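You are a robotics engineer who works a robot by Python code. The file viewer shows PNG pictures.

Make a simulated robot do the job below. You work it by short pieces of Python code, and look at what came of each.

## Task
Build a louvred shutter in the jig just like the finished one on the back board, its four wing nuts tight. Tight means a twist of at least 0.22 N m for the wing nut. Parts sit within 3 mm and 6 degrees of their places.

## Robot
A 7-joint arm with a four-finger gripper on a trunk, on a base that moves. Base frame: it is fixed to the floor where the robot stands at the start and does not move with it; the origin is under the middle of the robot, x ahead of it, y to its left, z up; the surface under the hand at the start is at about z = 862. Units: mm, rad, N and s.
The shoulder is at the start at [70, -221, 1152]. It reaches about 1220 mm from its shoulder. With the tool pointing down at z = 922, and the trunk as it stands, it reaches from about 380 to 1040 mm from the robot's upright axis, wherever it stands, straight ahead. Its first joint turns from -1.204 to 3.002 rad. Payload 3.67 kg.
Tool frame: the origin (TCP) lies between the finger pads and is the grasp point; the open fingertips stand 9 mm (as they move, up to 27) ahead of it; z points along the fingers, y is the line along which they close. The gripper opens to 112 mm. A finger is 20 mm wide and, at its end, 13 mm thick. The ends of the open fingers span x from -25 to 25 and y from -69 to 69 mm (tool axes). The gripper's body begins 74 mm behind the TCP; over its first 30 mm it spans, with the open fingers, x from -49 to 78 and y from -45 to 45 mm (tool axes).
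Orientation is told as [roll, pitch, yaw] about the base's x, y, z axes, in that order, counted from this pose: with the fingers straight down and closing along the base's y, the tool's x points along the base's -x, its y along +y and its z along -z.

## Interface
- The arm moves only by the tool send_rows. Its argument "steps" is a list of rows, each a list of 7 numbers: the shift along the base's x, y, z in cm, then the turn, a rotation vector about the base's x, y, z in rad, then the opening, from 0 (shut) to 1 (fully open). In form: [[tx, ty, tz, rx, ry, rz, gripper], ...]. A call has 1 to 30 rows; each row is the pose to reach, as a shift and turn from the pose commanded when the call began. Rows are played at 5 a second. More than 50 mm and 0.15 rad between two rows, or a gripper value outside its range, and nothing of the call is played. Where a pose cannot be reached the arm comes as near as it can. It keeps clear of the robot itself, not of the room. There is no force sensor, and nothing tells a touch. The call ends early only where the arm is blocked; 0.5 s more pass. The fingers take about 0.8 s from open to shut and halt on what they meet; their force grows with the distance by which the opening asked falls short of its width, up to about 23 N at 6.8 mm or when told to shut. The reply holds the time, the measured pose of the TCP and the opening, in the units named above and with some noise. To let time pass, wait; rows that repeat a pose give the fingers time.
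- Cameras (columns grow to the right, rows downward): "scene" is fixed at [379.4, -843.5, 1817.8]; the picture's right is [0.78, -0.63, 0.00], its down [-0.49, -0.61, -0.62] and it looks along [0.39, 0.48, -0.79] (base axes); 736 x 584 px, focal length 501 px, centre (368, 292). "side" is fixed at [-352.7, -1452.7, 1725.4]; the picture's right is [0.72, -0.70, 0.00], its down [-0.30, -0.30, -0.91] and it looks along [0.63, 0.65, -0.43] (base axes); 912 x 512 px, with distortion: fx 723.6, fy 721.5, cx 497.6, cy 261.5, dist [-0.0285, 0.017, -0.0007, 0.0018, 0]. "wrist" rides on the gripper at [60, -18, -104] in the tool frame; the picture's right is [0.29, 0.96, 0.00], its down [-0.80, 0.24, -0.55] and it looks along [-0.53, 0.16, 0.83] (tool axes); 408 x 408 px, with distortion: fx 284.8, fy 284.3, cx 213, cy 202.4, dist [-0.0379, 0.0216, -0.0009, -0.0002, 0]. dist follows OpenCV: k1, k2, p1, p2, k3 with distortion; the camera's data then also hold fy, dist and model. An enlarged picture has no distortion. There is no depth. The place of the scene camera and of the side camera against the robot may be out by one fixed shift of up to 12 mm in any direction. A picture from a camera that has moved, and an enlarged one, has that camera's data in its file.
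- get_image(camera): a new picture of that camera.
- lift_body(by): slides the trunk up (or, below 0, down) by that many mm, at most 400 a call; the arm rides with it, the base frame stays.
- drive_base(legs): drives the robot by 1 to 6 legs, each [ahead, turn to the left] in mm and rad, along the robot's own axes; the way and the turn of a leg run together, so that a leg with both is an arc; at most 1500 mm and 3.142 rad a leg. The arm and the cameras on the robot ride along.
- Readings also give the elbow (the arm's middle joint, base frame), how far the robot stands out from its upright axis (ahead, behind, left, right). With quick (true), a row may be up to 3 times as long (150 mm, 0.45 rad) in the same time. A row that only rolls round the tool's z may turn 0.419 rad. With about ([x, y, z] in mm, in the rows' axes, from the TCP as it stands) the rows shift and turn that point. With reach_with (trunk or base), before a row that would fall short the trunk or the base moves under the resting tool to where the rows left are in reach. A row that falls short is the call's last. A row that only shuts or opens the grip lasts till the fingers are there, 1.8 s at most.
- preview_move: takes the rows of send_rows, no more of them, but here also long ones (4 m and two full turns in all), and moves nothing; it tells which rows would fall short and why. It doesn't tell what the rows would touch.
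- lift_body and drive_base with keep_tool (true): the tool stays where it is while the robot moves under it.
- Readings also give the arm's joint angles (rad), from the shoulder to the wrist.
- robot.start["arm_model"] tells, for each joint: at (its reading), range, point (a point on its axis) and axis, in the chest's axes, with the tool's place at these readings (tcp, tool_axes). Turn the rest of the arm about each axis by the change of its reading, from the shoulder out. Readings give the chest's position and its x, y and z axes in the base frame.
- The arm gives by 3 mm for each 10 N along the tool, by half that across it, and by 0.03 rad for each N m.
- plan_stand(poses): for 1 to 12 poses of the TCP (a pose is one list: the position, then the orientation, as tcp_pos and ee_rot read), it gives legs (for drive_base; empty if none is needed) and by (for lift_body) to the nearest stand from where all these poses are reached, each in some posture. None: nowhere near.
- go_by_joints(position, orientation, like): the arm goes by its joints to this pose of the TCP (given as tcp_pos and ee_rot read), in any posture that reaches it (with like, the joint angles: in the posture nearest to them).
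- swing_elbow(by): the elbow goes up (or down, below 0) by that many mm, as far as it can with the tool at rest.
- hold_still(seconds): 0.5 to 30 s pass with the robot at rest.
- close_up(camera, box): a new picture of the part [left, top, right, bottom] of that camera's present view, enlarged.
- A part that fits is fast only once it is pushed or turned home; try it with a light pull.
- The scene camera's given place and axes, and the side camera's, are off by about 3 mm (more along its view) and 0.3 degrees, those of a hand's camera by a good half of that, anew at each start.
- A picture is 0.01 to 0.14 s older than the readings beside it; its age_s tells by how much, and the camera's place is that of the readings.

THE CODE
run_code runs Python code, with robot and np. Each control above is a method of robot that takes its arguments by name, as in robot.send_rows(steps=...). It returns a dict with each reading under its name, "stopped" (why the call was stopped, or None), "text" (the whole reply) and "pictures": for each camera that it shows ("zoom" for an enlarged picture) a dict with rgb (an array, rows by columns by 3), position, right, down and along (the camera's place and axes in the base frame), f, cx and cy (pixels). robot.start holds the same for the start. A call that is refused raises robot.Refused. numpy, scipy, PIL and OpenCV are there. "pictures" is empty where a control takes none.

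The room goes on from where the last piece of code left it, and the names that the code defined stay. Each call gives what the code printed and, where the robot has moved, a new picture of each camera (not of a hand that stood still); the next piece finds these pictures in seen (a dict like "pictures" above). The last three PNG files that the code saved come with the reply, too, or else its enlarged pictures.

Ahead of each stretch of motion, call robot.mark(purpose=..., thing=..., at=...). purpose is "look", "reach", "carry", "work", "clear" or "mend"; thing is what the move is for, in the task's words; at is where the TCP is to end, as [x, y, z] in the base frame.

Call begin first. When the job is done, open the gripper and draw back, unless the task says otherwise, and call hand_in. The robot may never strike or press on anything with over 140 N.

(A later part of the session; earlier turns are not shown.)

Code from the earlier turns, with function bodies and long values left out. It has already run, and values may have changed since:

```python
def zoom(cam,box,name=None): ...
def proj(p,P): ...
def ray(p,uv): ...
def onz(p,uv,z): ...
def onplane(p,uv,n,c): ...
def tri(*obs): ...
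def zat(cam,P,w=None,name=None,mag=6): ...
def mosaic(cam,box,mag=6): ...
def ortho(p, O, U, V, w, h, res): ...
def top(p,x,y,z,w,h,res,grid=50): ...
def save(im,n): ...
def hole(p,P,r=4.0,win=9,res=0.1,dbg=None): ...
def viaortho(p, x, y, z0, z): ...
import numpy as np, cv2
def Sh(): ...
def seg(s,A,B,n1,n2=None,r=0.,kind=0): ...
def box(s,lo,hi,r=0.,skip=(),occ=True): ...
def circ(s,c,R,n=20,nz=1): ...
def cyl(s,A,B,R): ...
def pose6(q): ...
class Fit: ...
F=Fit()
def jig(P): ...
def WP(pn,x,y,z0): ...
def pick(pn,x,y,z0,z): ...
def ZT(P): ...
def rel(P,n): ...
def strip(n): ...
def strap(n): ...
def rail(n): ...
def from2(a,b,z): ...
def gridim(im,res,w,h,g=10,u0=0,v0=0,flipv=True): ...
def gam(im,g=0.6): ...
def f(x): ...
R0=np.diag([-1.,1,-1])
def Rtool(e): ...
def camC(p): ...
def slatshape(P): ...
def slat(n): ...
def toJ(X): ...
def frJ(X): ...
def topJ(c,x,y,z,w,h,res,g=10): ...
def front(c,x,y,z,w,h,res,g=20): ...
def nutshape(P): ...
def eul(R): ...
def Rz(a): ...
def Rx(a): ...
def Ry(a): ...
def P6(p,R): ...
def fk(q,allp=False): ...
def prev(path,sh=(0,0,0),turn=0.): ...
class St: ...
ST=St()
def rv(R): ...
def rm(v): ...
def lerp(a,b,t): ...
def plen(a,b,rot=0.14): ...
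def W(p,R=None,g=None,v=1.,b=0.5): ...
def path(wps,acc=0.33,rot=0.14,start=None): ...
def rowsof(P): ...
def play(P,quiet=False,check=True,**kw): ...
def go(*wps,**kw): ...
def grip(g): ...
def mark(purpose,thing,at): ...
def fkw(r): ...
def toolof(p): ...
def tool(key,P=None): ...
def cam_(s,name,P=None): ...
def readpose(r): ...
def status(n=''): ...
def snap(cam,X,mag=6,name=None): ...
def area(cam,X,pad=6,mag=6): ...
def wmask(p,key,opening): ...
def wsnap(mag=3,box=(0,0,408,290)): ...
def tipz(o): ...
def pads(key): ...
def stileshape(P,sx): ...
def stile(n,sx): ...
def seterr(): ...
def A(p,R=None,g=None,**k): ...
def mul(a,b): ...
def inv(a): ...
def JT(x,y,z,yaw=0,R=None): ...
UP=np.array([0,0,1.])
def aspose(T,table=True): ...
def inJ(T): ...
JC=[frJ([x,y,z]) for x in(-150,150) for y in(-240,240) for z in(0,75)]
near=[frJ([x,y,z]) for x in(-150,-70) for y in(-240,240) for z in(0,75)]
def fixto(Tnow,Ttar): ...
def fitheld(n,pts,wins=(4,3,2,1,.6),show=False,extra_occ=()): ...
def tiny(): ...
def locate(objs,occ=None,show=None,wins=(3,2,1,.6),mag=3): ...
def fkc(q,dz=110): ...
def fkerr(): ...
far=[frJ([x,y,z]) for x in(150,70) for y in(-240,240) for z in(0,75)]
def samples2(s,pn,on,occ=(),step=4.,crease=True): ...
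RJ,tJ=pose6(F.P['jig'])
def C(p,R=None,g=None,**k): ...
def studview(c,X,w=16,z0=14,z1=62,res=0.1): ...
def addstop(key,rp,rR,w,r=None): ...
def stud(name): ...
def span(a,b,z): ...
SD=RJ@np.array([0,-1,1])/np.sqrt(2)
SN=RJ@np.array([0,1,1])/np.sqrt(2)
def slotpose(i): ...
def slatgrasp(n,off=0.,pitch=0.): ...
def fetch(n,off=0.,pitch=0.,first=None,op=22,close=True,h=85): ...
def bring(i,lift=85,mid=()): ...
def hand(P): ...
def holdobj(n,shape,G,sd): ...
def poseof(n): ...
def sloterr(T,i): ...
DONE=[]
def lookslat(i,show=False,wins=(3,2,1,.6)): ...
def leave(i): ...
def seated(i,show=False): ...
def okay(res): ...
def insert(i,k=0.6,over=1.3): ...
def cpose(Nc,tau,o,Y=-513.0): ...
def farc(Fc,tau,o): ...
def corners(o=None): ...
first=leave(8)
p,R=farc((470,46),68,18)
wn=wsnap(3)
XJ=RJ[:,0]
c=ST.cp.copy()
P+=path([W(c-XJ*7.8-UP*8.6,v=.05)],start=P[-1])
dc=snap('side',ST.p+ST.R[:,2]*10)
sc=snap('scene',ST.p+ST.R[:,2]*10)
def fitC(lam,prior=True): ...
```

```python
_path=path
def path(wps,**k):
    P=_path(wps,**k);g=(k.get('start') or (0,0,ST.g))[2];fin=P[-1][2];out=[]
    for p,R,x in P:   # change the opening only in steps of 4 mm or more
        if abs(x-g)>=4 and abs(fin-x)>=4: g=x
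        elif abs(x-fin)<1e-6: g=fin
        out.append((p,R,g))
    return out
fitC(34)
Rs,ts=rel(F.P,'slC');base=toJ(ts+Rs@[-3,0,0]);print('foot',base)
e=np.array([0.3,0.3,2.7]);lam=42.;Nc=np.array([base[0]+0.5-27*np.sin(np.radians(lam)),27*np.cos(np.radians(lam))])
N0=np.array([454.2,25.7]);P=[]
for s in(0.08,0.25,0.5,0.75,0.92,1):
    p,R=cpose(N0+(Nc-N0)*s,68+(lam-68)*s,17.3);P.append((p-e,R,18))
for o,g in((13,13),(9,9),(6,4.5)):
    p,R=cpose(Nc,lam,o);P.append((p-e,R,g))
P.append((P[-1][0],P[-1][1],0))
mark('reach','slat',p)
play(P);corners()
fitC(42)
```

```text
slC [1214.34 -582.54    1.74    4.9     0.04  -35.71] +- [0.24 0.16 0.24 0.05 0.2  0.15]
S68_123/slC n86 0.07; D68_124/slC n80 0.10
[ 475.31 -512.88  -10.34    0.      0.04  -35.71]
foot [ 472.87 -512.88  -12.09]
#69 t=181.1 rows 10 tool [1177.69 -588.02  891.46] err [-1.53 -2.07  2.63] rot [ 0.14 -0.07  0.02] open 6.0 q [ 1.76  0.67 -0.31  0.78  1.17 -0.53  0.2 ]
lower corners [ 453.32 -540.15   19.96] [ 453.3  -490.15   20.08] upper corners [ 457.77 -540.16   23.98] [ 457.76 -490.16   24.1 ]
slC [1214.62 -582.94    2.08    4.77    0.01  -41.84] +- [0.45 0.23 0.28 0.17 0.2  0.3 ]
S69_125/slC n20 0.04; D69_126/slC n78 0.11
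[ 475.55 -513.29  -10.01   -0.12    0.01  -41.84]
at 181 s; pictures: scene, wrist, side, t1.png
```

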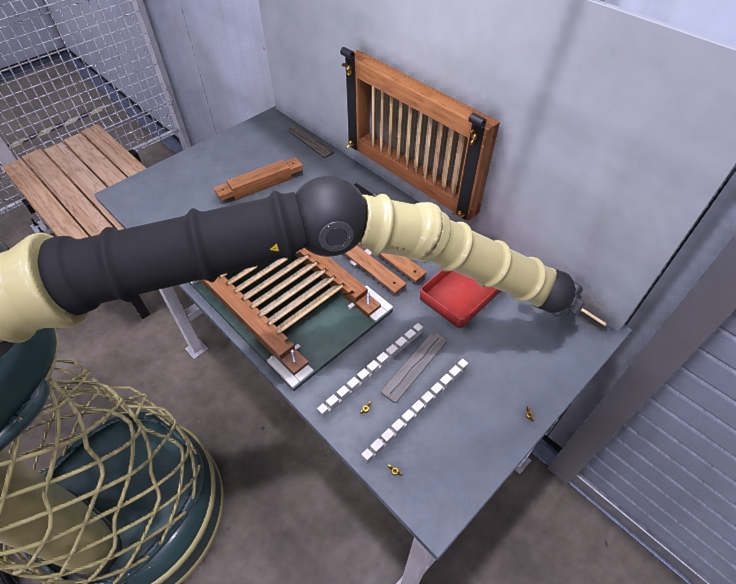

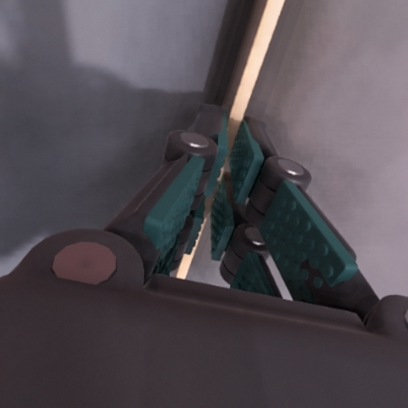

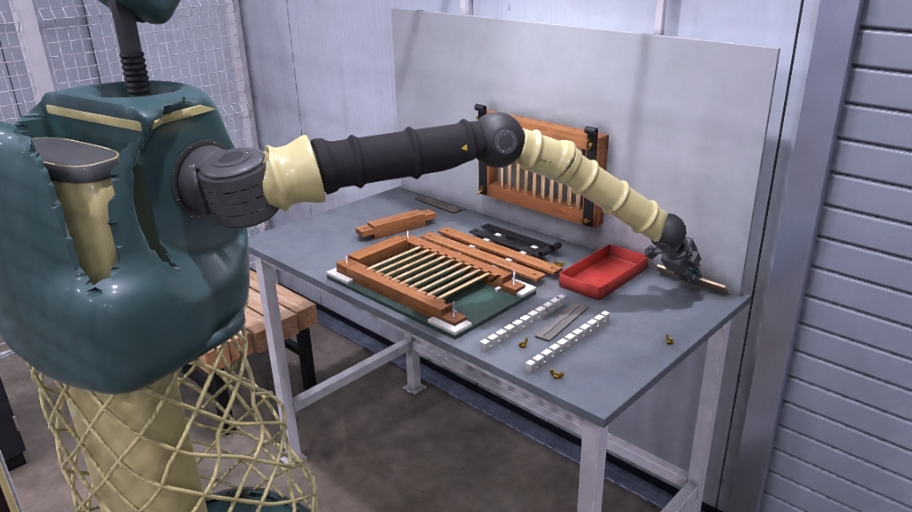

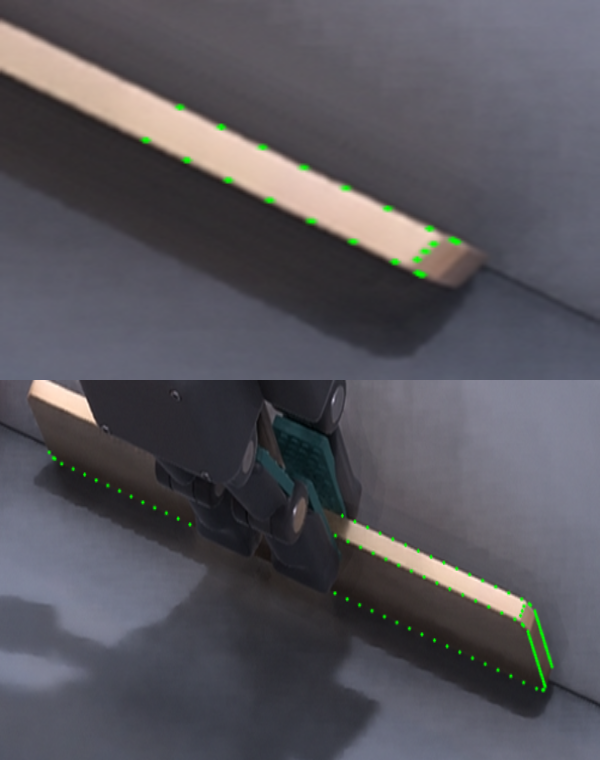

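```python
Rs,ts=rel(F.P,'slC');G=mul(inv(tool(ST.key)),(Rs@Rz(180),ts));print(G)
ST.G=(R0.T@Rz(-90),np.array([G[1][0],0,G[1][2]]));print(ST.G)
Rt,pt=mul(slotpose(9),inv(ST.G));mark('carry','slat',pt)
f=ST.cR[:,2];i=9
go(W(ST.cp-f*60+UP*55,v=.6,b=.45),C(pt+SD*75+UP*50,Rt,b=.6),C(pt+SD*62-SN*.5,Rt,v=.4),C(pt+SD*52-SN*.5,Rt,v=.08))
res=lookslat(9,show=True)
```

```text
(array([[ 0., -1.,  0.],
       [-1., -0.,  0.],
       [-0., -0., -1.]]), array([ 1.81,  1.48, 53.91]))
(array([[-0., -1.,  0.],
       [-1.,  0.,  0.],
       [ 0.,  0., -1.]]), array([ 1.81,  0.  , 53.91]))
#70 t=186.5 rows 21 tool [ 715.56 -314.85  939.97] err [-0.98  0.64  0.87] rot [-0.26  0.04  0.18] open 6.0 q [ 2.53  0.79 -0.46  1.94  0.49 -0.81 -1.03]
slot 9: along slat -1.32 | near end: up-face -0.88, out 50.98 | far end: -0.61, 50.40 | twist -0.26
T70 [ 0.79 -0.87 -0.15  0.13  0.05  0.05] +- [0.2  0.12 0.14 0.02 0.03 0.03]
dH [ 0.04  0.39 -0.11 -0.17 -0.59  0.01] +- [0.11 0.82 0.83 0.41 0.15 0.09]
D70_127/H n91 0.09
stF n34 0.49; stN n58 0.10; rL n123 0.09; L6 n42 0.46; L7 n50 0.32; L8 n25 0.33; jig n38 0.12; H n24 0.11
err [-0.19 -0.23  0.72] [-0.13  0.1   0.23]
slot 9: along slat -0.28 | near end: up-face -1.59, out 51.82 | far end: -1.27, 50.46 | twist -0.71
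at 186 s; pictures: scene, wrist, side, t1.png, t2.png
```

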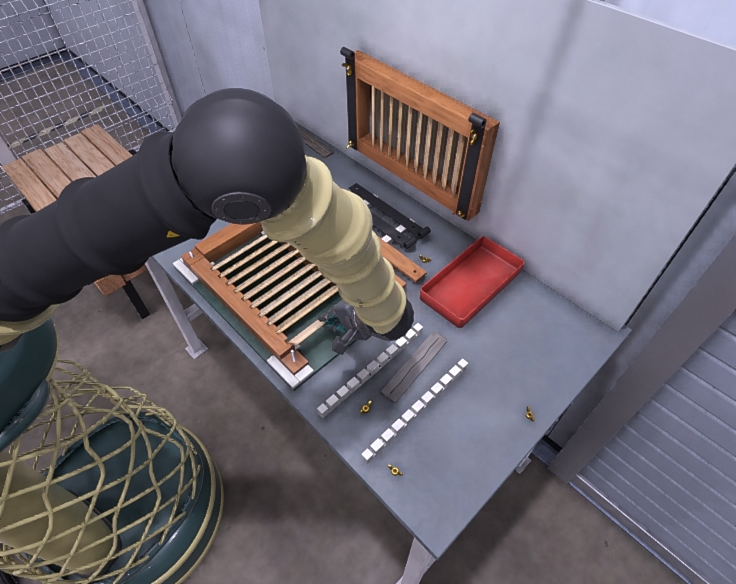

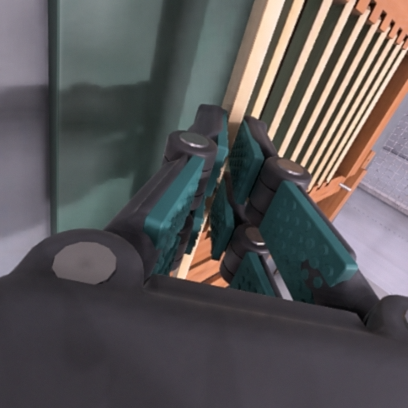

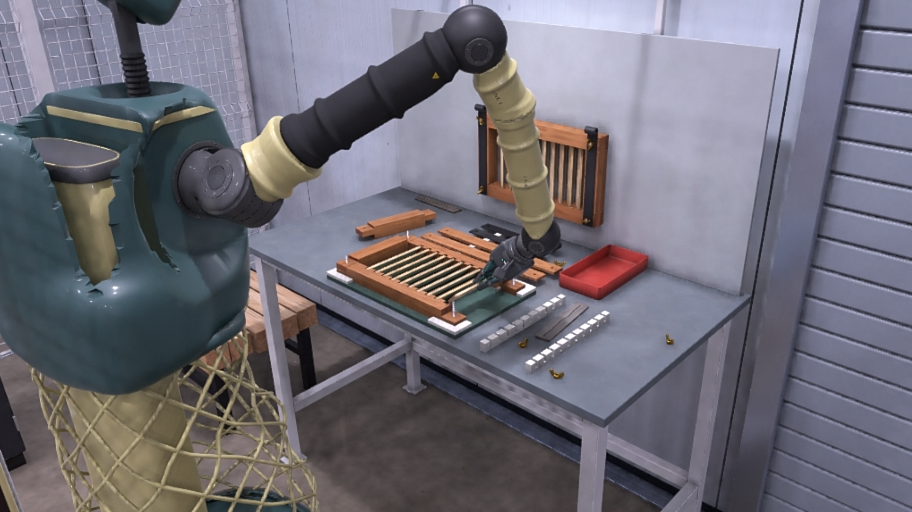

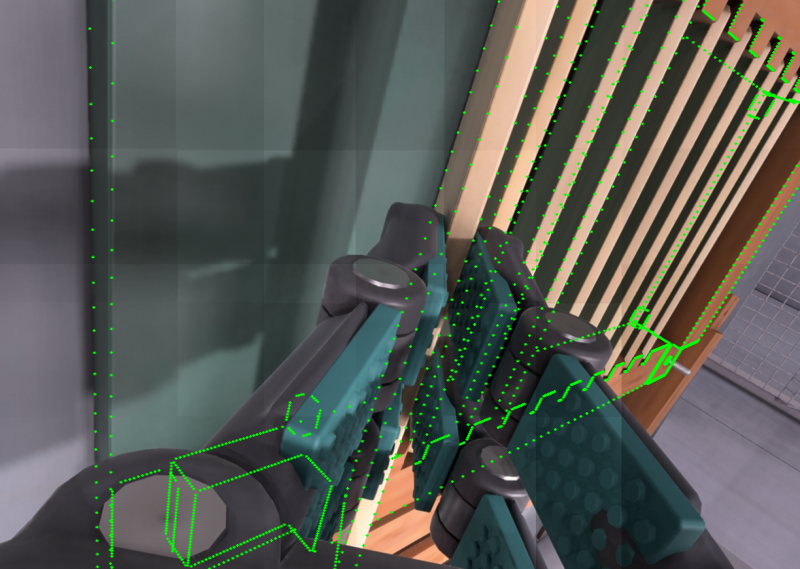

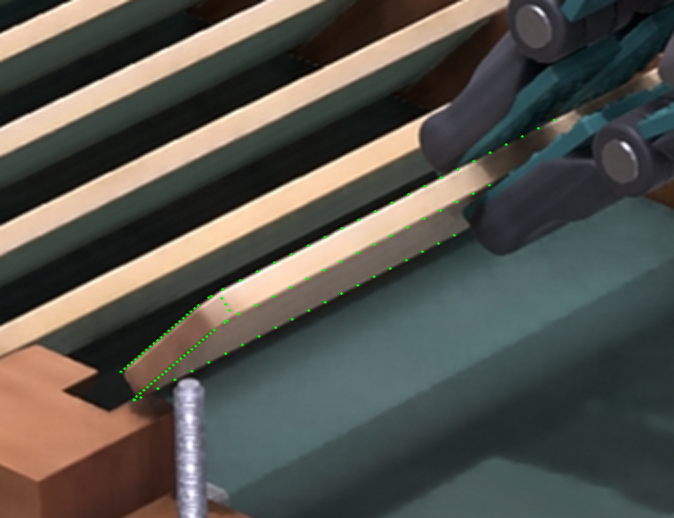

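```python
okay(res);lag=insert(9,k=0.6,over=0.6);assert lag<3.5
first=leave(9)
E0=np.array([0.1,-0.2,1.4])
Rs,ts=rel(F.P,'r1');Rg=Rz(F.P['r1'][3]+90)@R0;pg=ts+UP*(32+26.6)
mark('reach','right rail',pg)
P=path(first+[C(pg+UP*80,Rg,60,b=.7),C(pg+UP*22,Rg,v=.5),C(pg+UP*5,Rg,v=.15),C(pg,Rg,v=.08)]);P.append((P[-1][0],P[-1][1],0));play(P)
G=mul(inv(tool(ST.key)),(Rs,ts));G[1][1]=0;G=(Rg.T@Rs,G[1]);print(G[1])
for i in(7,8,9): seated(i)
fitheld('stF',far,wins=(1.5,1,.6),extra_occ=['rL']+DONE);fitheld('stN',near,wins=(1.5,1,.6),extra_occ=['rL']+DONE)
print({k:toJ(stud(k)) for k in('FL','FR','NL','NR')})
sn=area('scene',JC,pad=0);save(cv2.resize(F.pics[sn]['rgb'],None,fx=0.7,fy=0.7,interpolation=cv2.INTER_AREA),'t1.png')
```

```text
#71 t=188.4 rows 8 tool [ 713.14 -277.71  905.48] err [-0.4   0.79  2.44] rot [-0.29  0.11  0.03] open 6.0 q [ 2.44  0.82 -0.36  1.96  0.52 -0.72 -1.05]
  lag along slot 0.5, up-face 2.0, along slat -0.1
#73 t=195.9 rows 22 tool [863.59 253.9  909.48] err [-2.59  1.46  1.91] rot [-0.1   0.23 -0.17] open 43.1 q [ 2.09 -0.19  0.23  1.42 -0.18 -0.68  0.83]
[-3.1  0.  59.1]
[('S73_130', 114, 0.07), ('D73_131', 106, 0.09)]
slot 7: along slat 0.08 | near end: up-face 1.16, out 0.99 | far end: 0.92, 1.11 | twist 1.27
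[('S73_132', 115, 0.08), ('D73_133', 106, 0.09)]
slot 8: along slat 0.28 | near end: up-face 1.16, out 0.80 | far end: 1.01, 1.32 | twist 1.24
[('S73_134', 116, 0.05), ('D73_135', 105, 0.08)]
slot 9: along slat -0.36 | near end: up-face 1.19, out 0.54 | far end: 1.06, 1.09 | twist 0.25
stF [ 807.22 -102.03   11.9  -175.1    -0.01    0.15] +- [0.08 0.1  0.08 0.02 0.02 0.11]
S73_136/stF n223 0.04; D73_137/stF n212 0.06
stF in jig [ 110.69    0.64   -0.19 -180.     -0.01    0.15]
stN [ 587.71 -121.35   11.9  -175.01   -0.      0.07] +- [0.07 0.1  0.07 0.02 0.02 0.11]
S73_138/stN n262 0.09; D73_139/stN n236 0.06
stN in jig [-109.66    0.13   -0.18 -179.91   -0.      0.07]
{'FL': array([110.67, 198.64,  -0.17]), 'FR': array([ 110.71, -197.36,   -0.2 ]), 'NL': array([-109.97,  198.13,   -0.18]), 'NR': array([-109.36, -197.87,   -0.19])}
at 196 s; pictures: scene, wrist, side, t1.png
```

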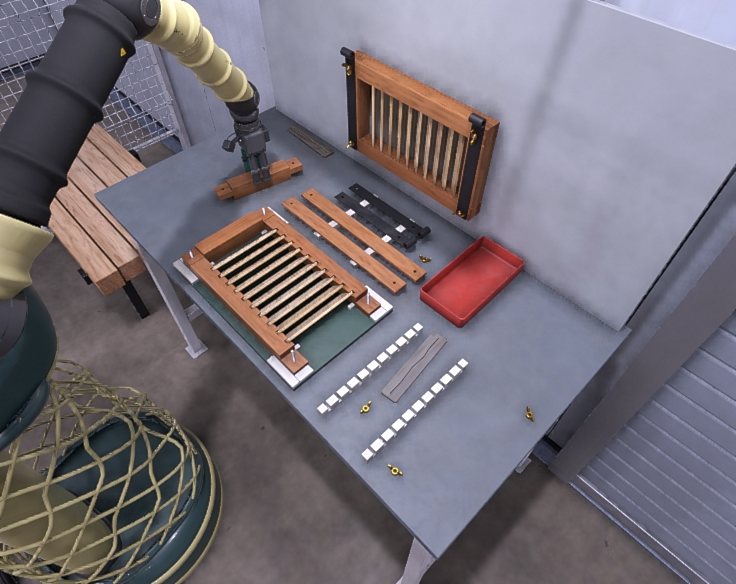

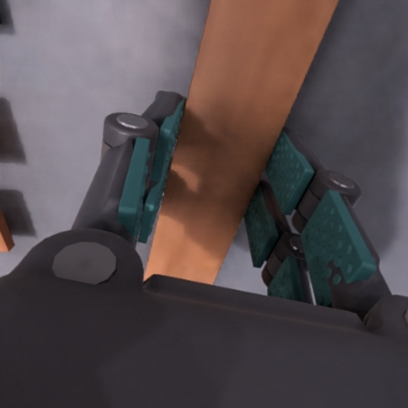

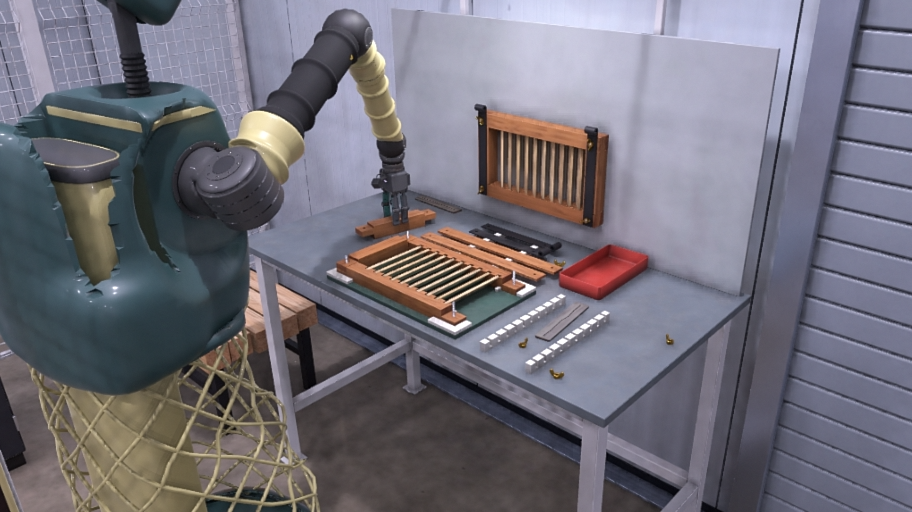

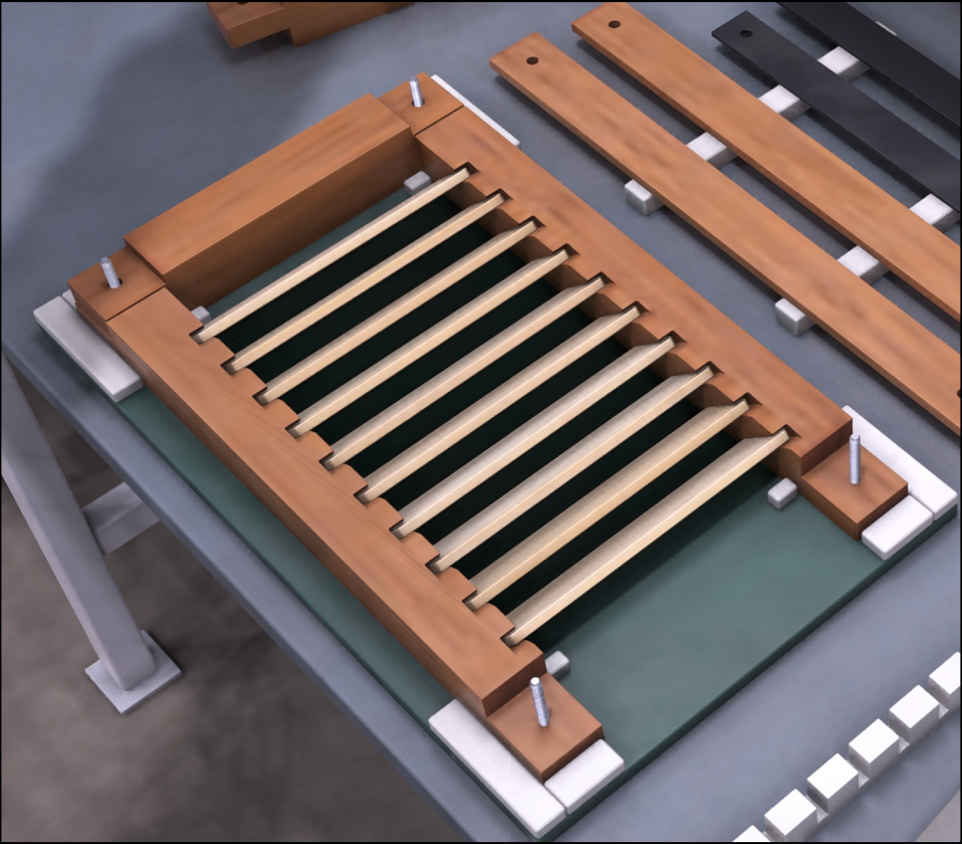

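```python
TT=span('NR','FR',0);Rt,pt=mul(TT,inv(G))
mark('carry','right rail',pt)
go(W(ST.cp+UP*110,v=.7,b=.45),C(pt+UP*95,Rt,b=.7),C(pt+UP*55,Rt,v=.5),C(pt+UP*43,Rt,v=.08));fkerr()
F.P['rR']=aspose(mul(tool(ST.key),G));F.objs['rR']=rail('rR')
right=[frJ([x,y,z]) for x in(150,-150) for y in(-160,-240) for z in(0,100)]
F.prior['rR']=(F.P['rR'].copy(),[2,2,2,.5,1,1])
fitheld('rR',right,show=True,extra_occ=['hand']);print('target',inJ(TT))
```

```text
#74 t=200.5 rows 21 tool [ 709.99 -308.48  963.83] err [-1.35  0.55  0.68] rot [0.02 0.2  0.05] open 43.1 q [ 2.59  0.49 -0.34  2.17 -0.64 -0.34  0.26]
   fk err [-1.19 -0.07  0.75] [0.09 0.1  0.01] elbow [527.7, -348.5, 1628.4] chest [70.3, 8.5, 1261.4]
rR [ 712.05 -308.58   55.24  -84.91    0.07    0.08] +- [0.07 0.09 0.08 0.03 0.03 0.11]
S74_141/rR n249 0.10; D74_142/rR n266 0.06
rR in jig [  -1.77 -197.04   43.16  -89.81    0.07    0.08]
target [   0.67 -197.62    0.    -89.87    0.      0.  ]
at 200 s; pictures: scene, wrist, side, t1.png, t2.png
```

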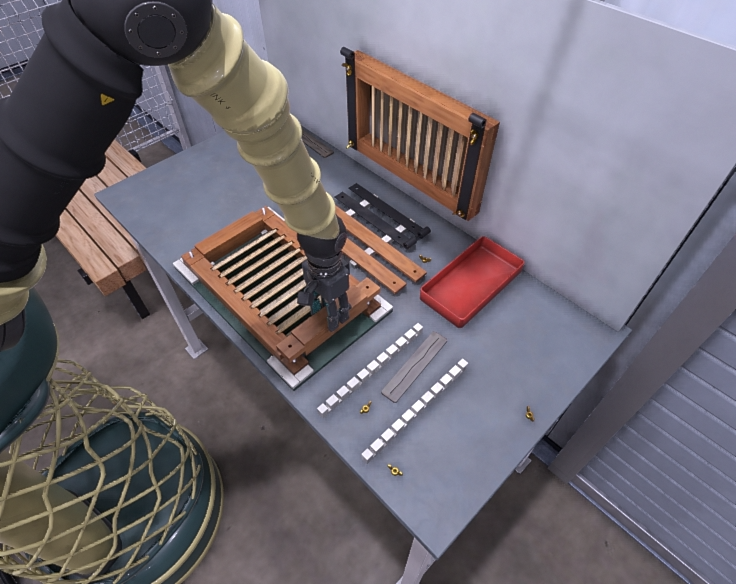

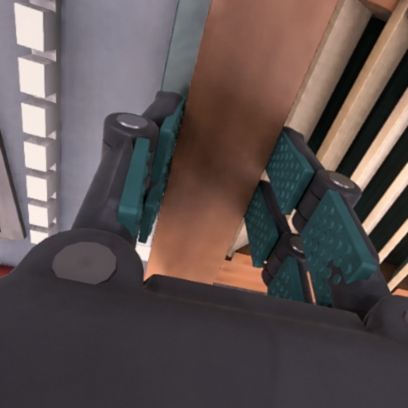

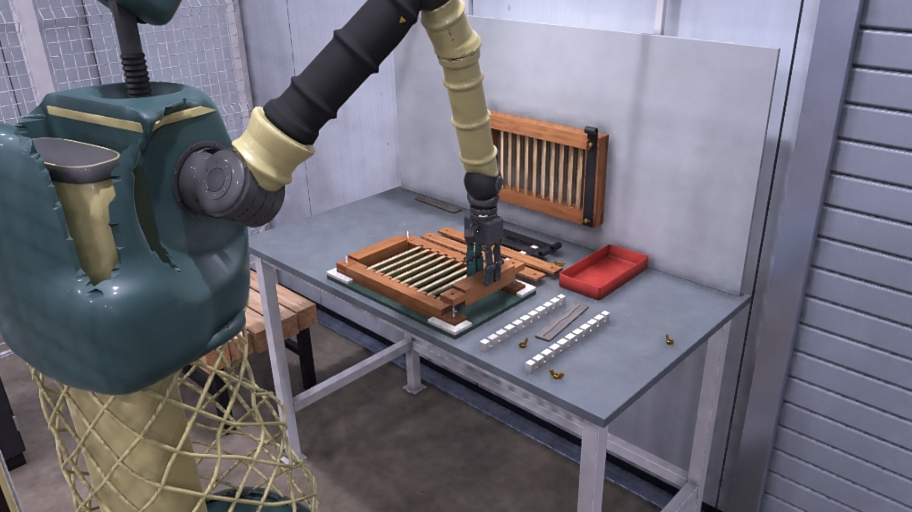

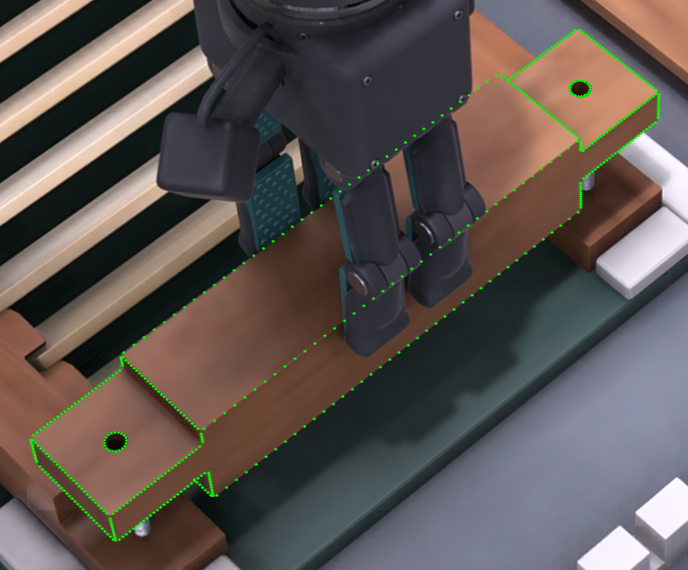

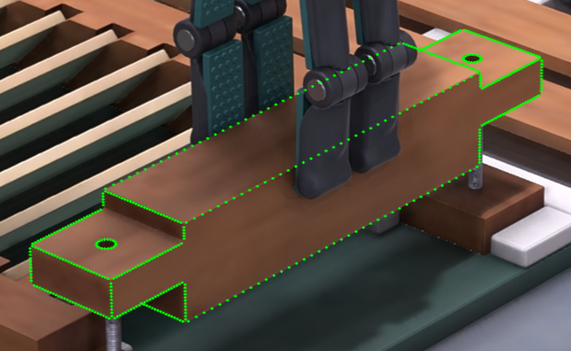

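```python
def aimto(Tnow,Ttar,rho=0.6):
    """command that brings the held part to Ttar, expecting part of the present tracking error to fade"""
    pc,Rc=fixto(Tnow,Ttar);e=ST.p-ST.cp-E0;er=rv(ST.R@ST.cR.T)
    return pc+(1-rho)*e*[1,1,0.5],rm((1-rho)*er)@Rc
G=mul(inv(tool(ST.key)),rel(F.P,'rR'))
pc,Rc=aimto(rel(F.P,'rR'),(TT[0],TT[1]+RJ@[0,-0.15,0]))
go(W(pc+UP*40.5,Rc,v=.04,b=.3),W(pc+UP*34,Rc,v=.05),W(pc+UP*20.5,Rc,v=.12));fkerr()
def refit(n,pts,**k):
    F.P[n]=aspose(mul(tool(ST.key),G));F.prior[n]=(F.P[n].copy(),[2,2,3,.5,1.5,1.5]);r=fitheld(n,pts,extra_occ=['hand']+k.pop('occ',[]),**k)
    if not k.get('show'): tiny()
    return r
refit('rR',right,occ=['stF','stN']);
```

```text
#75 t=202.5 rows 8 tool [ 712.87 -309.66  942.29] err [-0.44 -0.5   1.94] rot [0.21 0.03 0.11] open 43.1 q [ 2.53  0.49 -0.33  2.16 -0.64 -0.3   0.26]
   fk err [-0.49 -0.27  0.98] [0.1  0.01 0.13] elbow [547.6, -345.5, 1616.5] chest [70.0, 8.7, 1261.4]
rR [ 715.23 -308.96   32.76  -84.88    0.06    0.06] +- [0.08 0.09 0.08 0.03 0.03 0.11]
S75_143/rR n251 0.11; D75_144/rR n255 0.06
rR in jig [   1.38 -197.68   20.68  -89.78    0.06    0.06]
at 202 s; pictures: scene, wrist, side, t1.png
```

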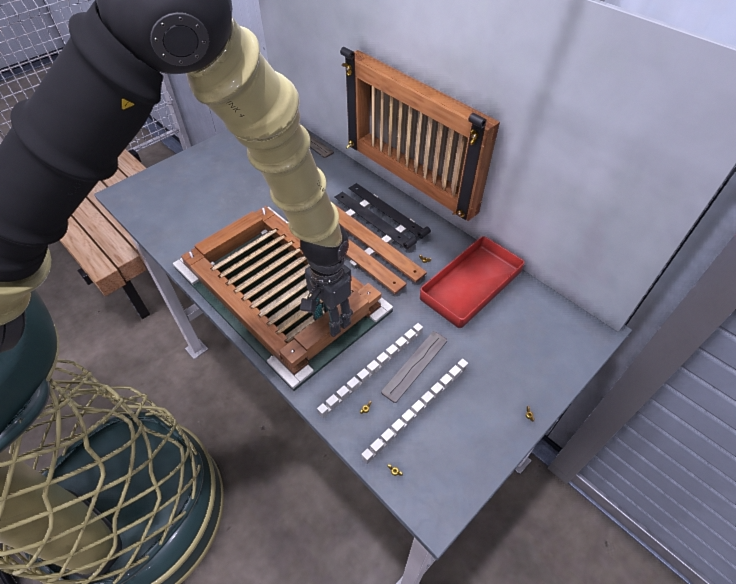

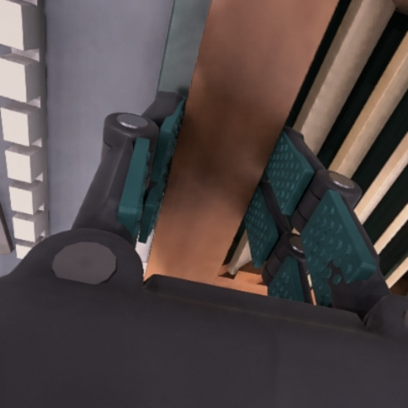

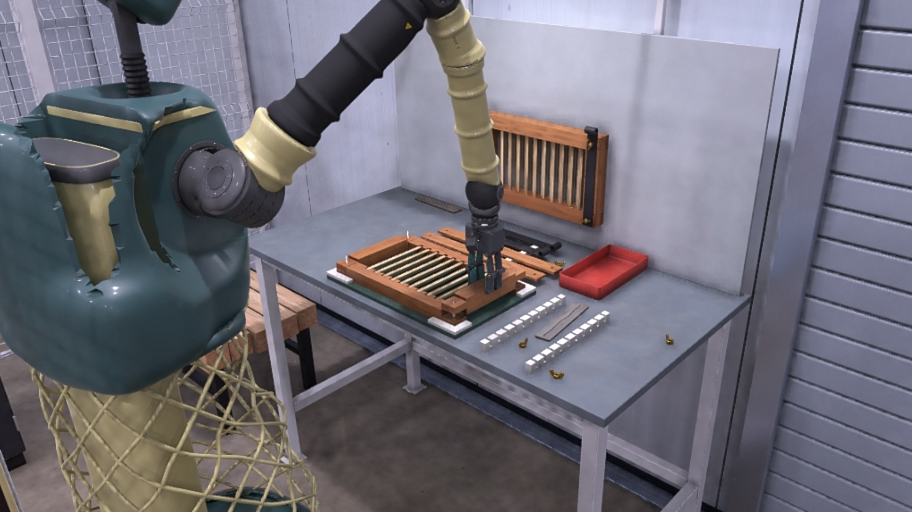

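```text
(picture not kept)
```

```python
d=RJ@np.array([-0.55,-0.2,0]);c=ST.cp.copy();e0=(ST.p-ST.cp)[2]
go(W(c+d-UP*1.2,v=.02,b=.3),W(c+d-UP*6,v=.04))
refit('rR',right,occ=['stF','stN']);q=inJ(rel(F.P,'rR'))
if q[2]<16.3 and abs(q[4])<0.6:
    go(W(ST.cp-UP*(q[2]+0.4),v=.12));refit('rR',right,occ=['stF','stN'])
```

```text
#76 t=203.7 rows 5 tool [ 711.99 -308.86  937.85] err [-0.8   0.54  3.5 ] rot [ 0.07 -0.22  0.08] open 43.1 q [ 2.52  0.49 -0.34  2.16 -0.64 -0.28  0.26]
rR [ 715.1  -309.05   28.81  -84.84    0.37   -0.06] +- [0.08 0.09 0.08 0.03 0.03 0.11]
S76_145/rR n247 0.12; D76_146/rR n258 0.07
rR in jig [   1.23 -197.77   16.73  -89.74    0.37   -0.06]
at 204 s; pictures: scene, wrist, side, t1.png
```

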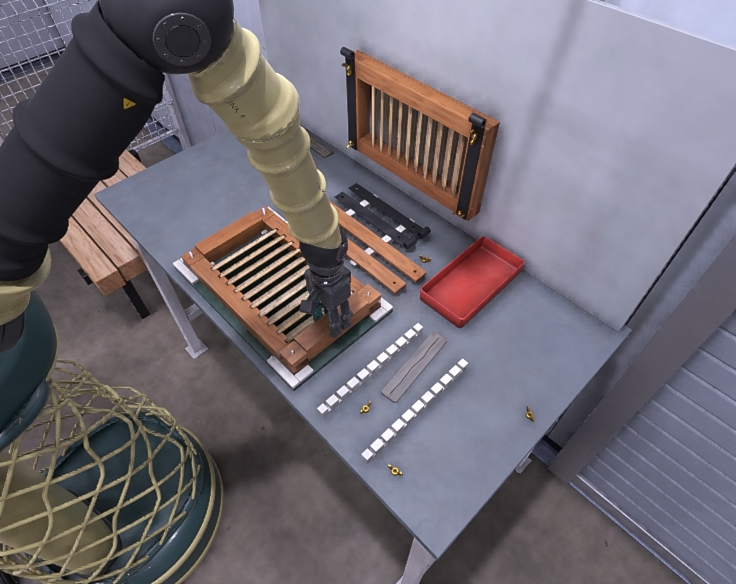

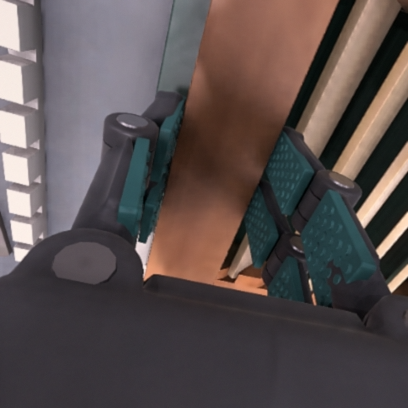

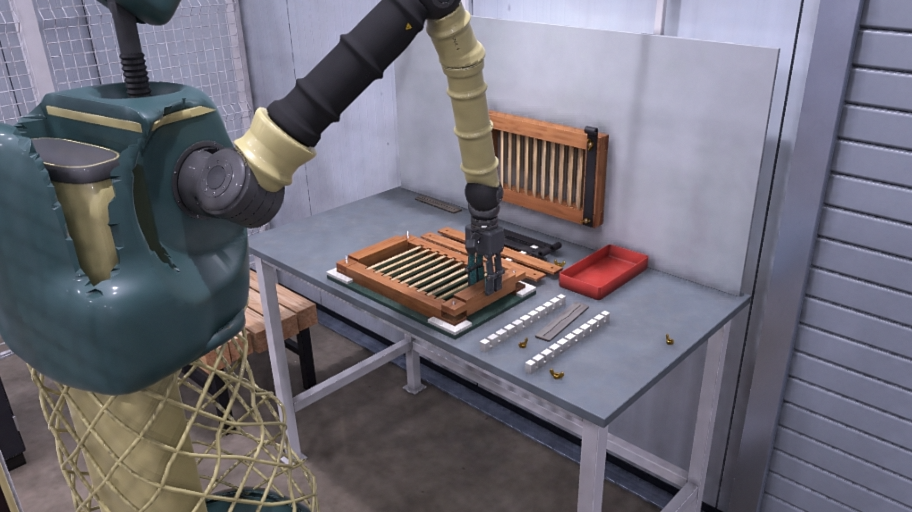

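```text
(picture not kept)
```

```python
d=RJ@np.array([-1.1,0,0]);c=ST.cp.copy()
go(W(c+d+UP*1.0,v=.02,b=.2),W(c+d-UP*3,v=.04))
refit('rR',right,occ=['stF','stN']);q=inJ(rel(F.P,'rR'))
if q[2]<15 and abs(q[4])<0.6:
    go(W(ST.cp-UP*(q[2]+0.4),v=.12));refit('rR',right,occ=['stF','stN'])
```

```text
#77 t=205.0 rows 4 tool [ 712.55 -308.52  932.63] err [0.87 0.98 1.28] rot [0.02 0.14 0.12] open 43.1 q [ 2.51  0.49 -0.33  2.15 -0.64 -0.28  0.26]
rR [ 714.73 -308.73   24.02  -84.91    0.03   -0.04] +- [0.08 0.09 0.08 0.03 0.03 0.11]
S77_147/rR n249 0.12; D77_148/rR n256 0.06
rR in jig [   0.89 -197.42   11.93  -89.81    0.03   -0.04]
#78 t=205.9 rows 3 tool [ 713.06 -309.35  920.59] err [1.37 0.15 1.57] rot [-0.01  0.16 -0.04] open 43.1 q [ 2.48  0.48 -0.33  2.15 -0.64 -0.26  0.27]
rR [ 714.9  -308.39   12.3   -84.96    0.03   -0.1 ] +- [0.08 0.1  0.08 0.03 0.03 0.11]
S78_149/rR n233 0.10; D78_150/rR n255 0.12
rR in jig [   1.1  -197.09    0.22  -89.85    0.03   -0.1 ]
at 206 s; pictures: scene, wrist, side, t1.png
```

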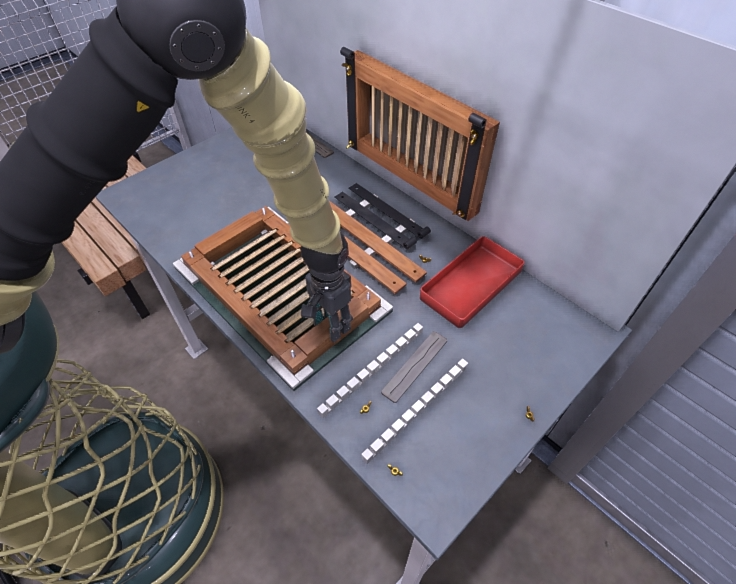

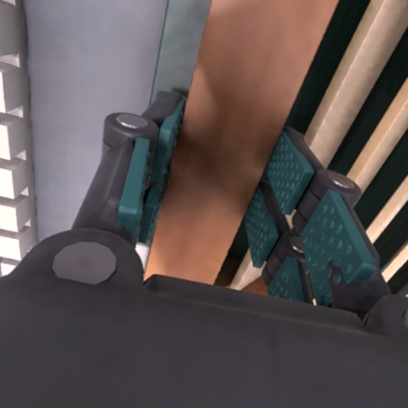

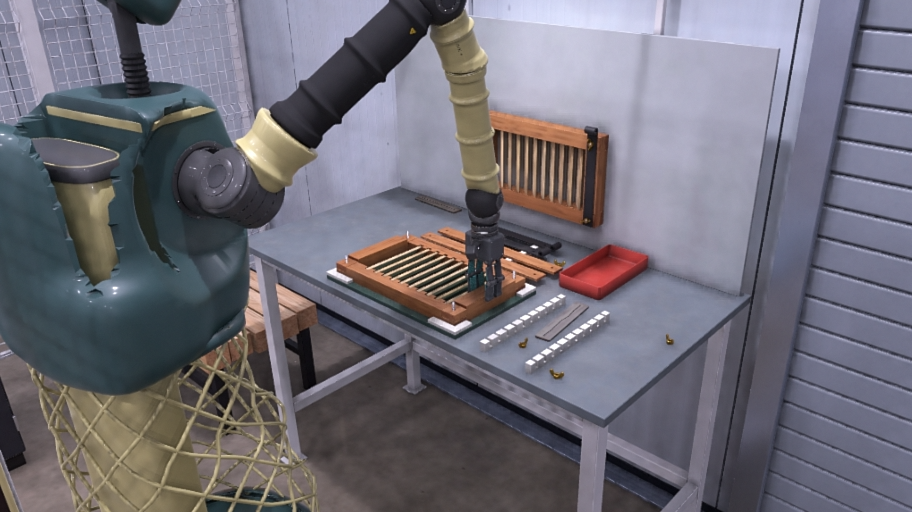

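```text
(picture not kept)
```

```python
mark('clear','right rail',ST.cp+UP*50)
play(grip(49),quiet=True)
def flatgrasp(n,w,off=0.,dz=0.,yaw=-90):
    Rs,ts=rel(F.P,n);Rg=Rz(F.P[n][3]+yaw)@R0;return Rg,ts+Rs@[0,off,dz]+UP*tipz(w)
Rg,pg=flatgrasp('c1',40);mark('reach','cover strip',pg)
go(W(ST.cp+UP*60,b=.45),C(pg+UP*85,Rg,b=.6),C(pg+UP*24,Rg,v=.5),C(pg+UP*14,Rg,v=.07));fkerr()
locate(['c1','c2','s1','stF','jig'],show=600);
```

```text
#80 t=210.8 rows 19 tool [896.88 -89.91 906.78] err [-0.84 -0.18  0.93] rot [ 0.11  0.23 -0.06] open 48.8 q [ 2.19  0.05 -0.16  1.7   0.23 -0.51  1.44]
   fk err [-0.31  0.2   1.63] [0.09 0.09 0.02] elbow [634.2, -87.9, 1533.3] chest [69.9, 9.4, 1261.5]
T80 [ 1.38  0.12 -0.03 -0.01 -0.02  0.02] +- [0.1  0.6  0.16 0.06 0.06 0.05]
W80/c1 n28 0.14; W80/c2 n18 0.12; W80/s1 n7 0.11; W80/stF n16 0.08; W80/jig n8 0.34
err [ 0.54 -0.06  0.9 ] [ 0.1   0.2  -0.04]
at 211 s; pictures: scene, wrist, side, t1.png
```

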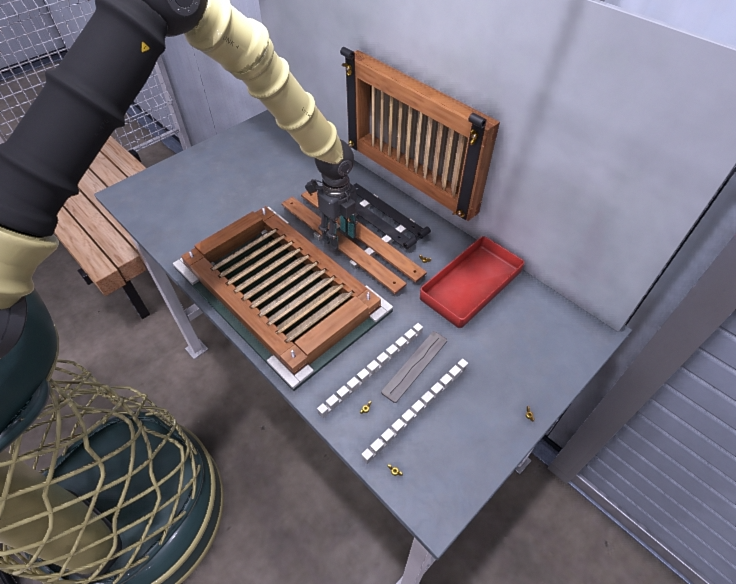

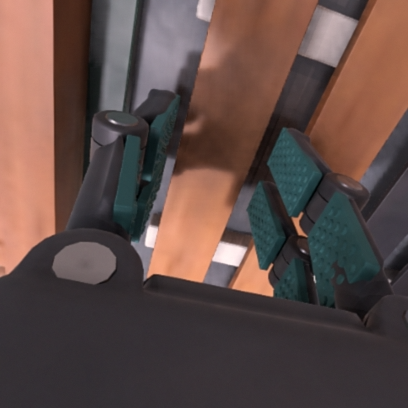

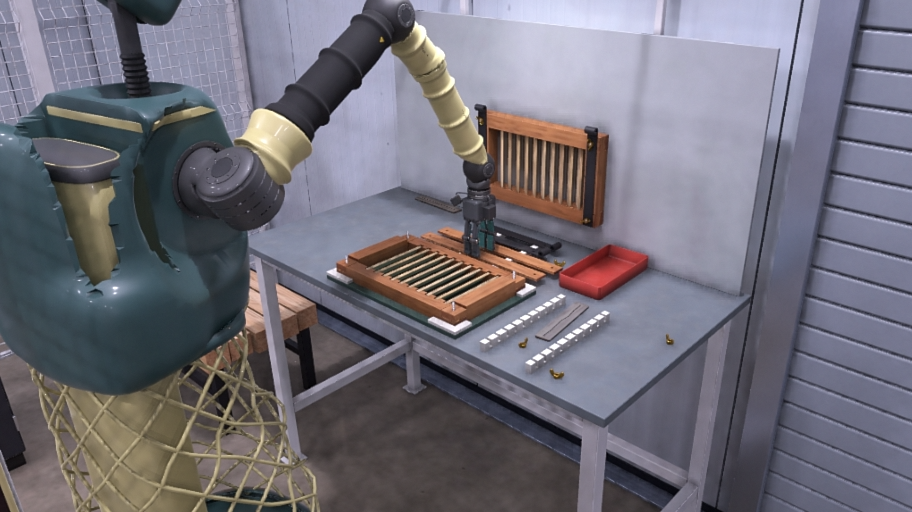

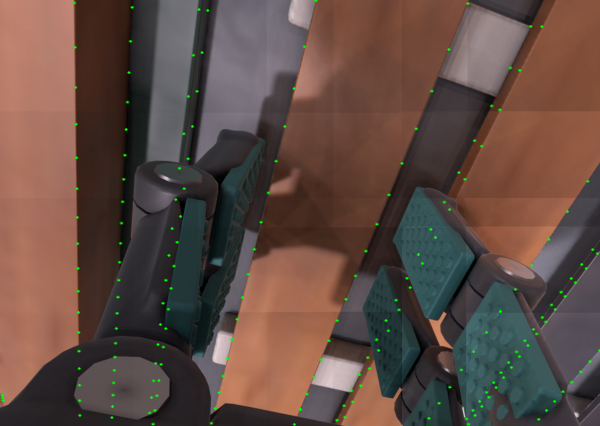

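```python
P=path([C(pg+[-0.2,0,0],Rg,v=.1)]);P.append((P[-1][0],P[-1][1],0));play(P)
Rs,ts=rel(F.P,'c1');G=mul(inv(tool(ST.key)),(Rs,ts));G[1][1]=0;G=(Rg.T@Rs,G[1]);print(G[1])
fitheld('stF',far,wins=(1.5,1,.6),extra_occ=['rL','rR','hand']+DONE);fitheld('stN',near,wins=(1.5,1,.6),extra_occ=['rL','rR']+DONE)
print({k:toJ(stud(k)) for k in('FL','FR','NL','NR')})
TT=span('NR','NL',35.5);Rt,pt=mul(TT,inv(G))
mark('carry','cover strip',pt)
go(W(ST.cp+UP*82,v=.6,b=.35),C(pt+UP*52,Rt,v=.8,b=.6),C(pt+UP*33,Rt,v=.3),C(pt+UP*25,Rt,v=.06));fkerr()
F.objs['cN']=strip('cN')
refit('cN',near,show=True);print('target',inJ(TT))
```

```text
#81 t=212.8 rows 5 tool [896.31 -89.08 895.28] err [-1.21  0.64  3.43] rot [ 0.2   0.14 -0.01] open 40.0 q [ 2.17  0.05 -0.16  1.69  0.23 -0.49  1.44]
[-1.07  0.   28.8 ]
stF [ 807.23 -102.     11.9  -175.09    0.01    0.17] +- [0.1  0.12 0.09 0.03 0.03 0.13]
S81_153/stF n184 0.04; D81_154/stF n164 0.06
stF in jig [ 110.71    0.66   -0.19 -179.99    0.01    0.17]
stN [ 587.7  -121.26   11.91 -175.01    0.01    0.09] +- [0.07 0.11 0.07 0.02 0.02 0.12]
S81_155/stN n256 0.13; D81_156/stN n224 0.08
stN in jig [-109.67    0.21   -0.17 -179.91    0.01    0.09]
{'FL': array([110.67, 198.66,  -0.21]), 'FR': array([ 110.74, -197.34,   -0.17]), 'NL': array([-109.98,  198.21,   -0.22]), 'NR': array([-109.35, -197.78,   -0.12])}
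#82 t=216.3 rows 16 tool [ 586.68 -119.81  952.17] err [-0.83  0.18  1.83] rot [ 0.12  0.21 -0.14] open 40.0 q [ 2.49  0.07 -0.1   2.46  0.29 -0.03  1.36]
   fk err [-0.25  0.9   1.89] [ 0.1   0.15 -0.1 ] elbow [539.5, -123.1, 1653.9] chest [69.9, 9.5, 1262.2]
cN [ 588.59 -120.98   74.      4.92    0.01    0.01] +- [0.07 0.12 0.08 0.02 0.02 0.18]
S82_157/cN n123 0.12; D82_158/cN n170 0.06
cN in jig [-108.76    0.42   61.91    0.03    0.01    0.01]
target [-109.67    0.21   35.5     0.09    0.      0.  ]
at 216 s; pictures: scene, wrist, side, t1.png, t2.png
```

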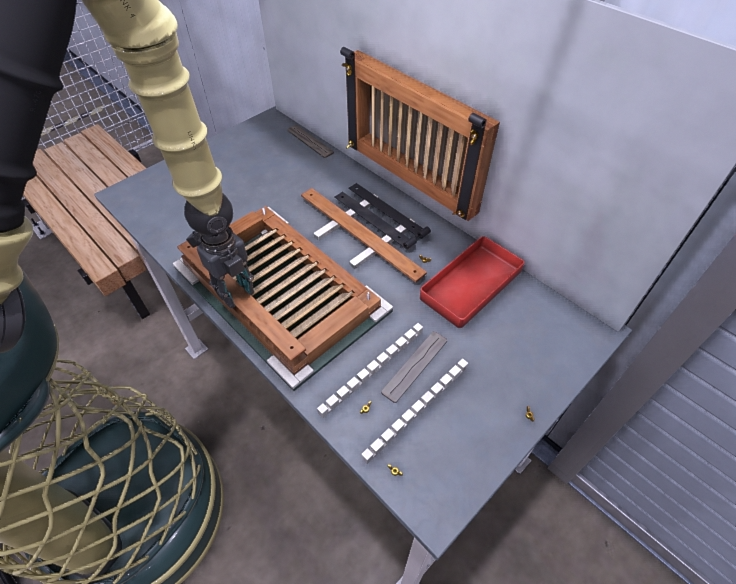

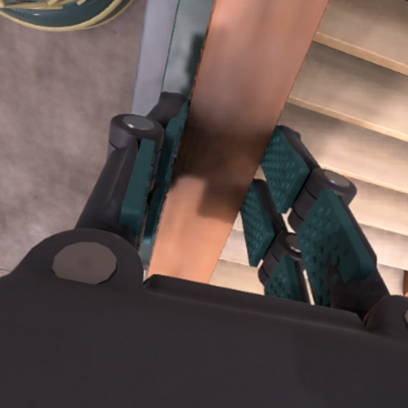

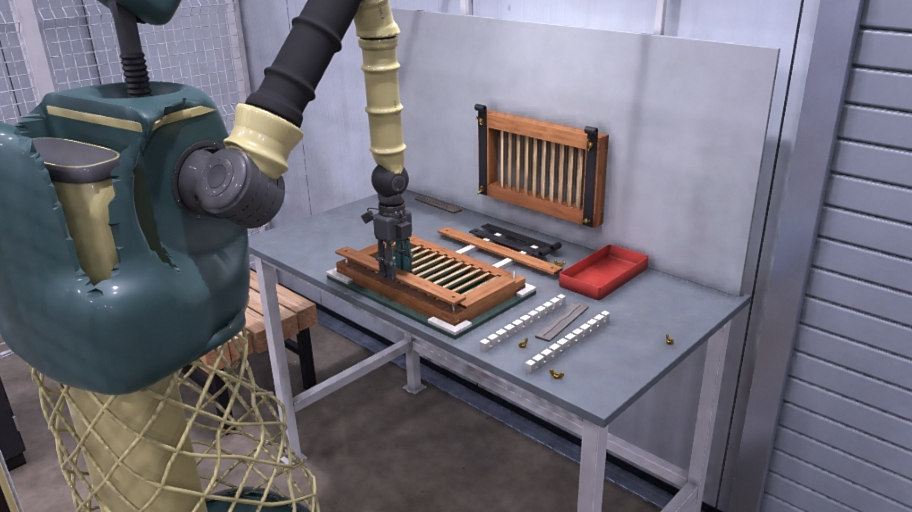

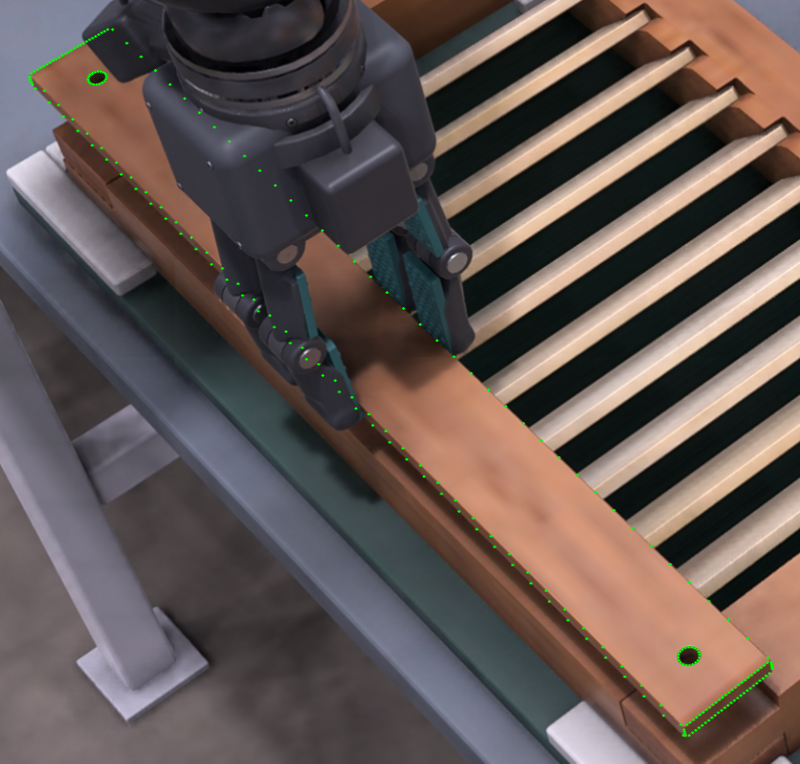

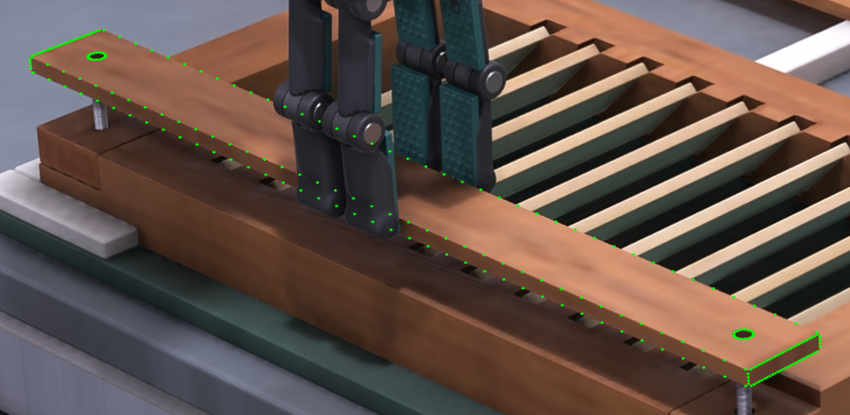

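```python
def thread_on(n,pts,TT,z0,bias=(0,0,0),occ=[]):
    """lower a flat part over two studs: first 4.5 mm onto the tips, then home"""
    global G
    G=mul(inv(tool(ST.key)),rel(F.P,n));pc,Rc=aimto(rel(F.P,n),(TT[0],TT[1]+RJ@np.array(bias,float)))
    go(W(pc+UP*(58.5-z0),Rc,v=.04,b=.3),W(pc+UP*(52.5-z0),Rc,v=.04))
    refit(n,pts,occ=occ);q=inJ(rel(F.P,n));L=198 if n[0]=='c' else 110
    hi=q[2]+abs(np.radians(q[4]))*L;print('high end',round(hi,1))
    return q,hi
q,hi=thread_on('cN',near,TT,35.5,bias=(-0.3,0,0))
if hi<55.3:
    tq=inJ(TT);d=RJ@np.array([(tq[0]-0.3-q[0])*0.6,(tq[1]-q[1])*0.6,0])
    go(W(ST.cp+d-UP*7,v=.1),W(ST.cp+d-UP*(q[2]-35.5+0.3),v=.07));refit('cN',near)
```

```text
#83 t=218.0 rows 6 tool [ 585.03 -120.31  942.39] err [-0.92 -0.16  1.37] rot [ 0.16  0.08 -0.14] open 40.0 q [ 2.47  0.08 -0.1   2.46  0.28 -0.    1.36]
cN [ 586.43 -122.27   64.86    4.95   -0.14   -0.04] +- [0.07 0.12 0.08 0.02 0.02 0.17]
S83_159/cN n121 0.13; D83_160/cN n173 0.04
cN in jig [-111.02   -0.68   52.78    0.05   -0.14   -0.04]
high end 53.3
#84 t=219.5 rows 5 tool [ 586.94 -119.18  926.46] err [0.41 0.38 3.01] rot [ 0.19  0.11 -0.15] open 40.0 q [ 2.43  0.09 -0.09  2.45  0.29  0.03  1.36]
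cN [ 587.92 -120.02   47.99    4.93    0.06   -0.04] +- [0.07 0.12 0.09 0.02 0.02 0.19]
S84_161/cN n116 0.08; D84_162/cN n172 0.13
cN in jig [-109.34    1.43   35.9     0.03    0.06   -0.04]
at 219 s; pictures: scene, wrist, side, t1.png
```

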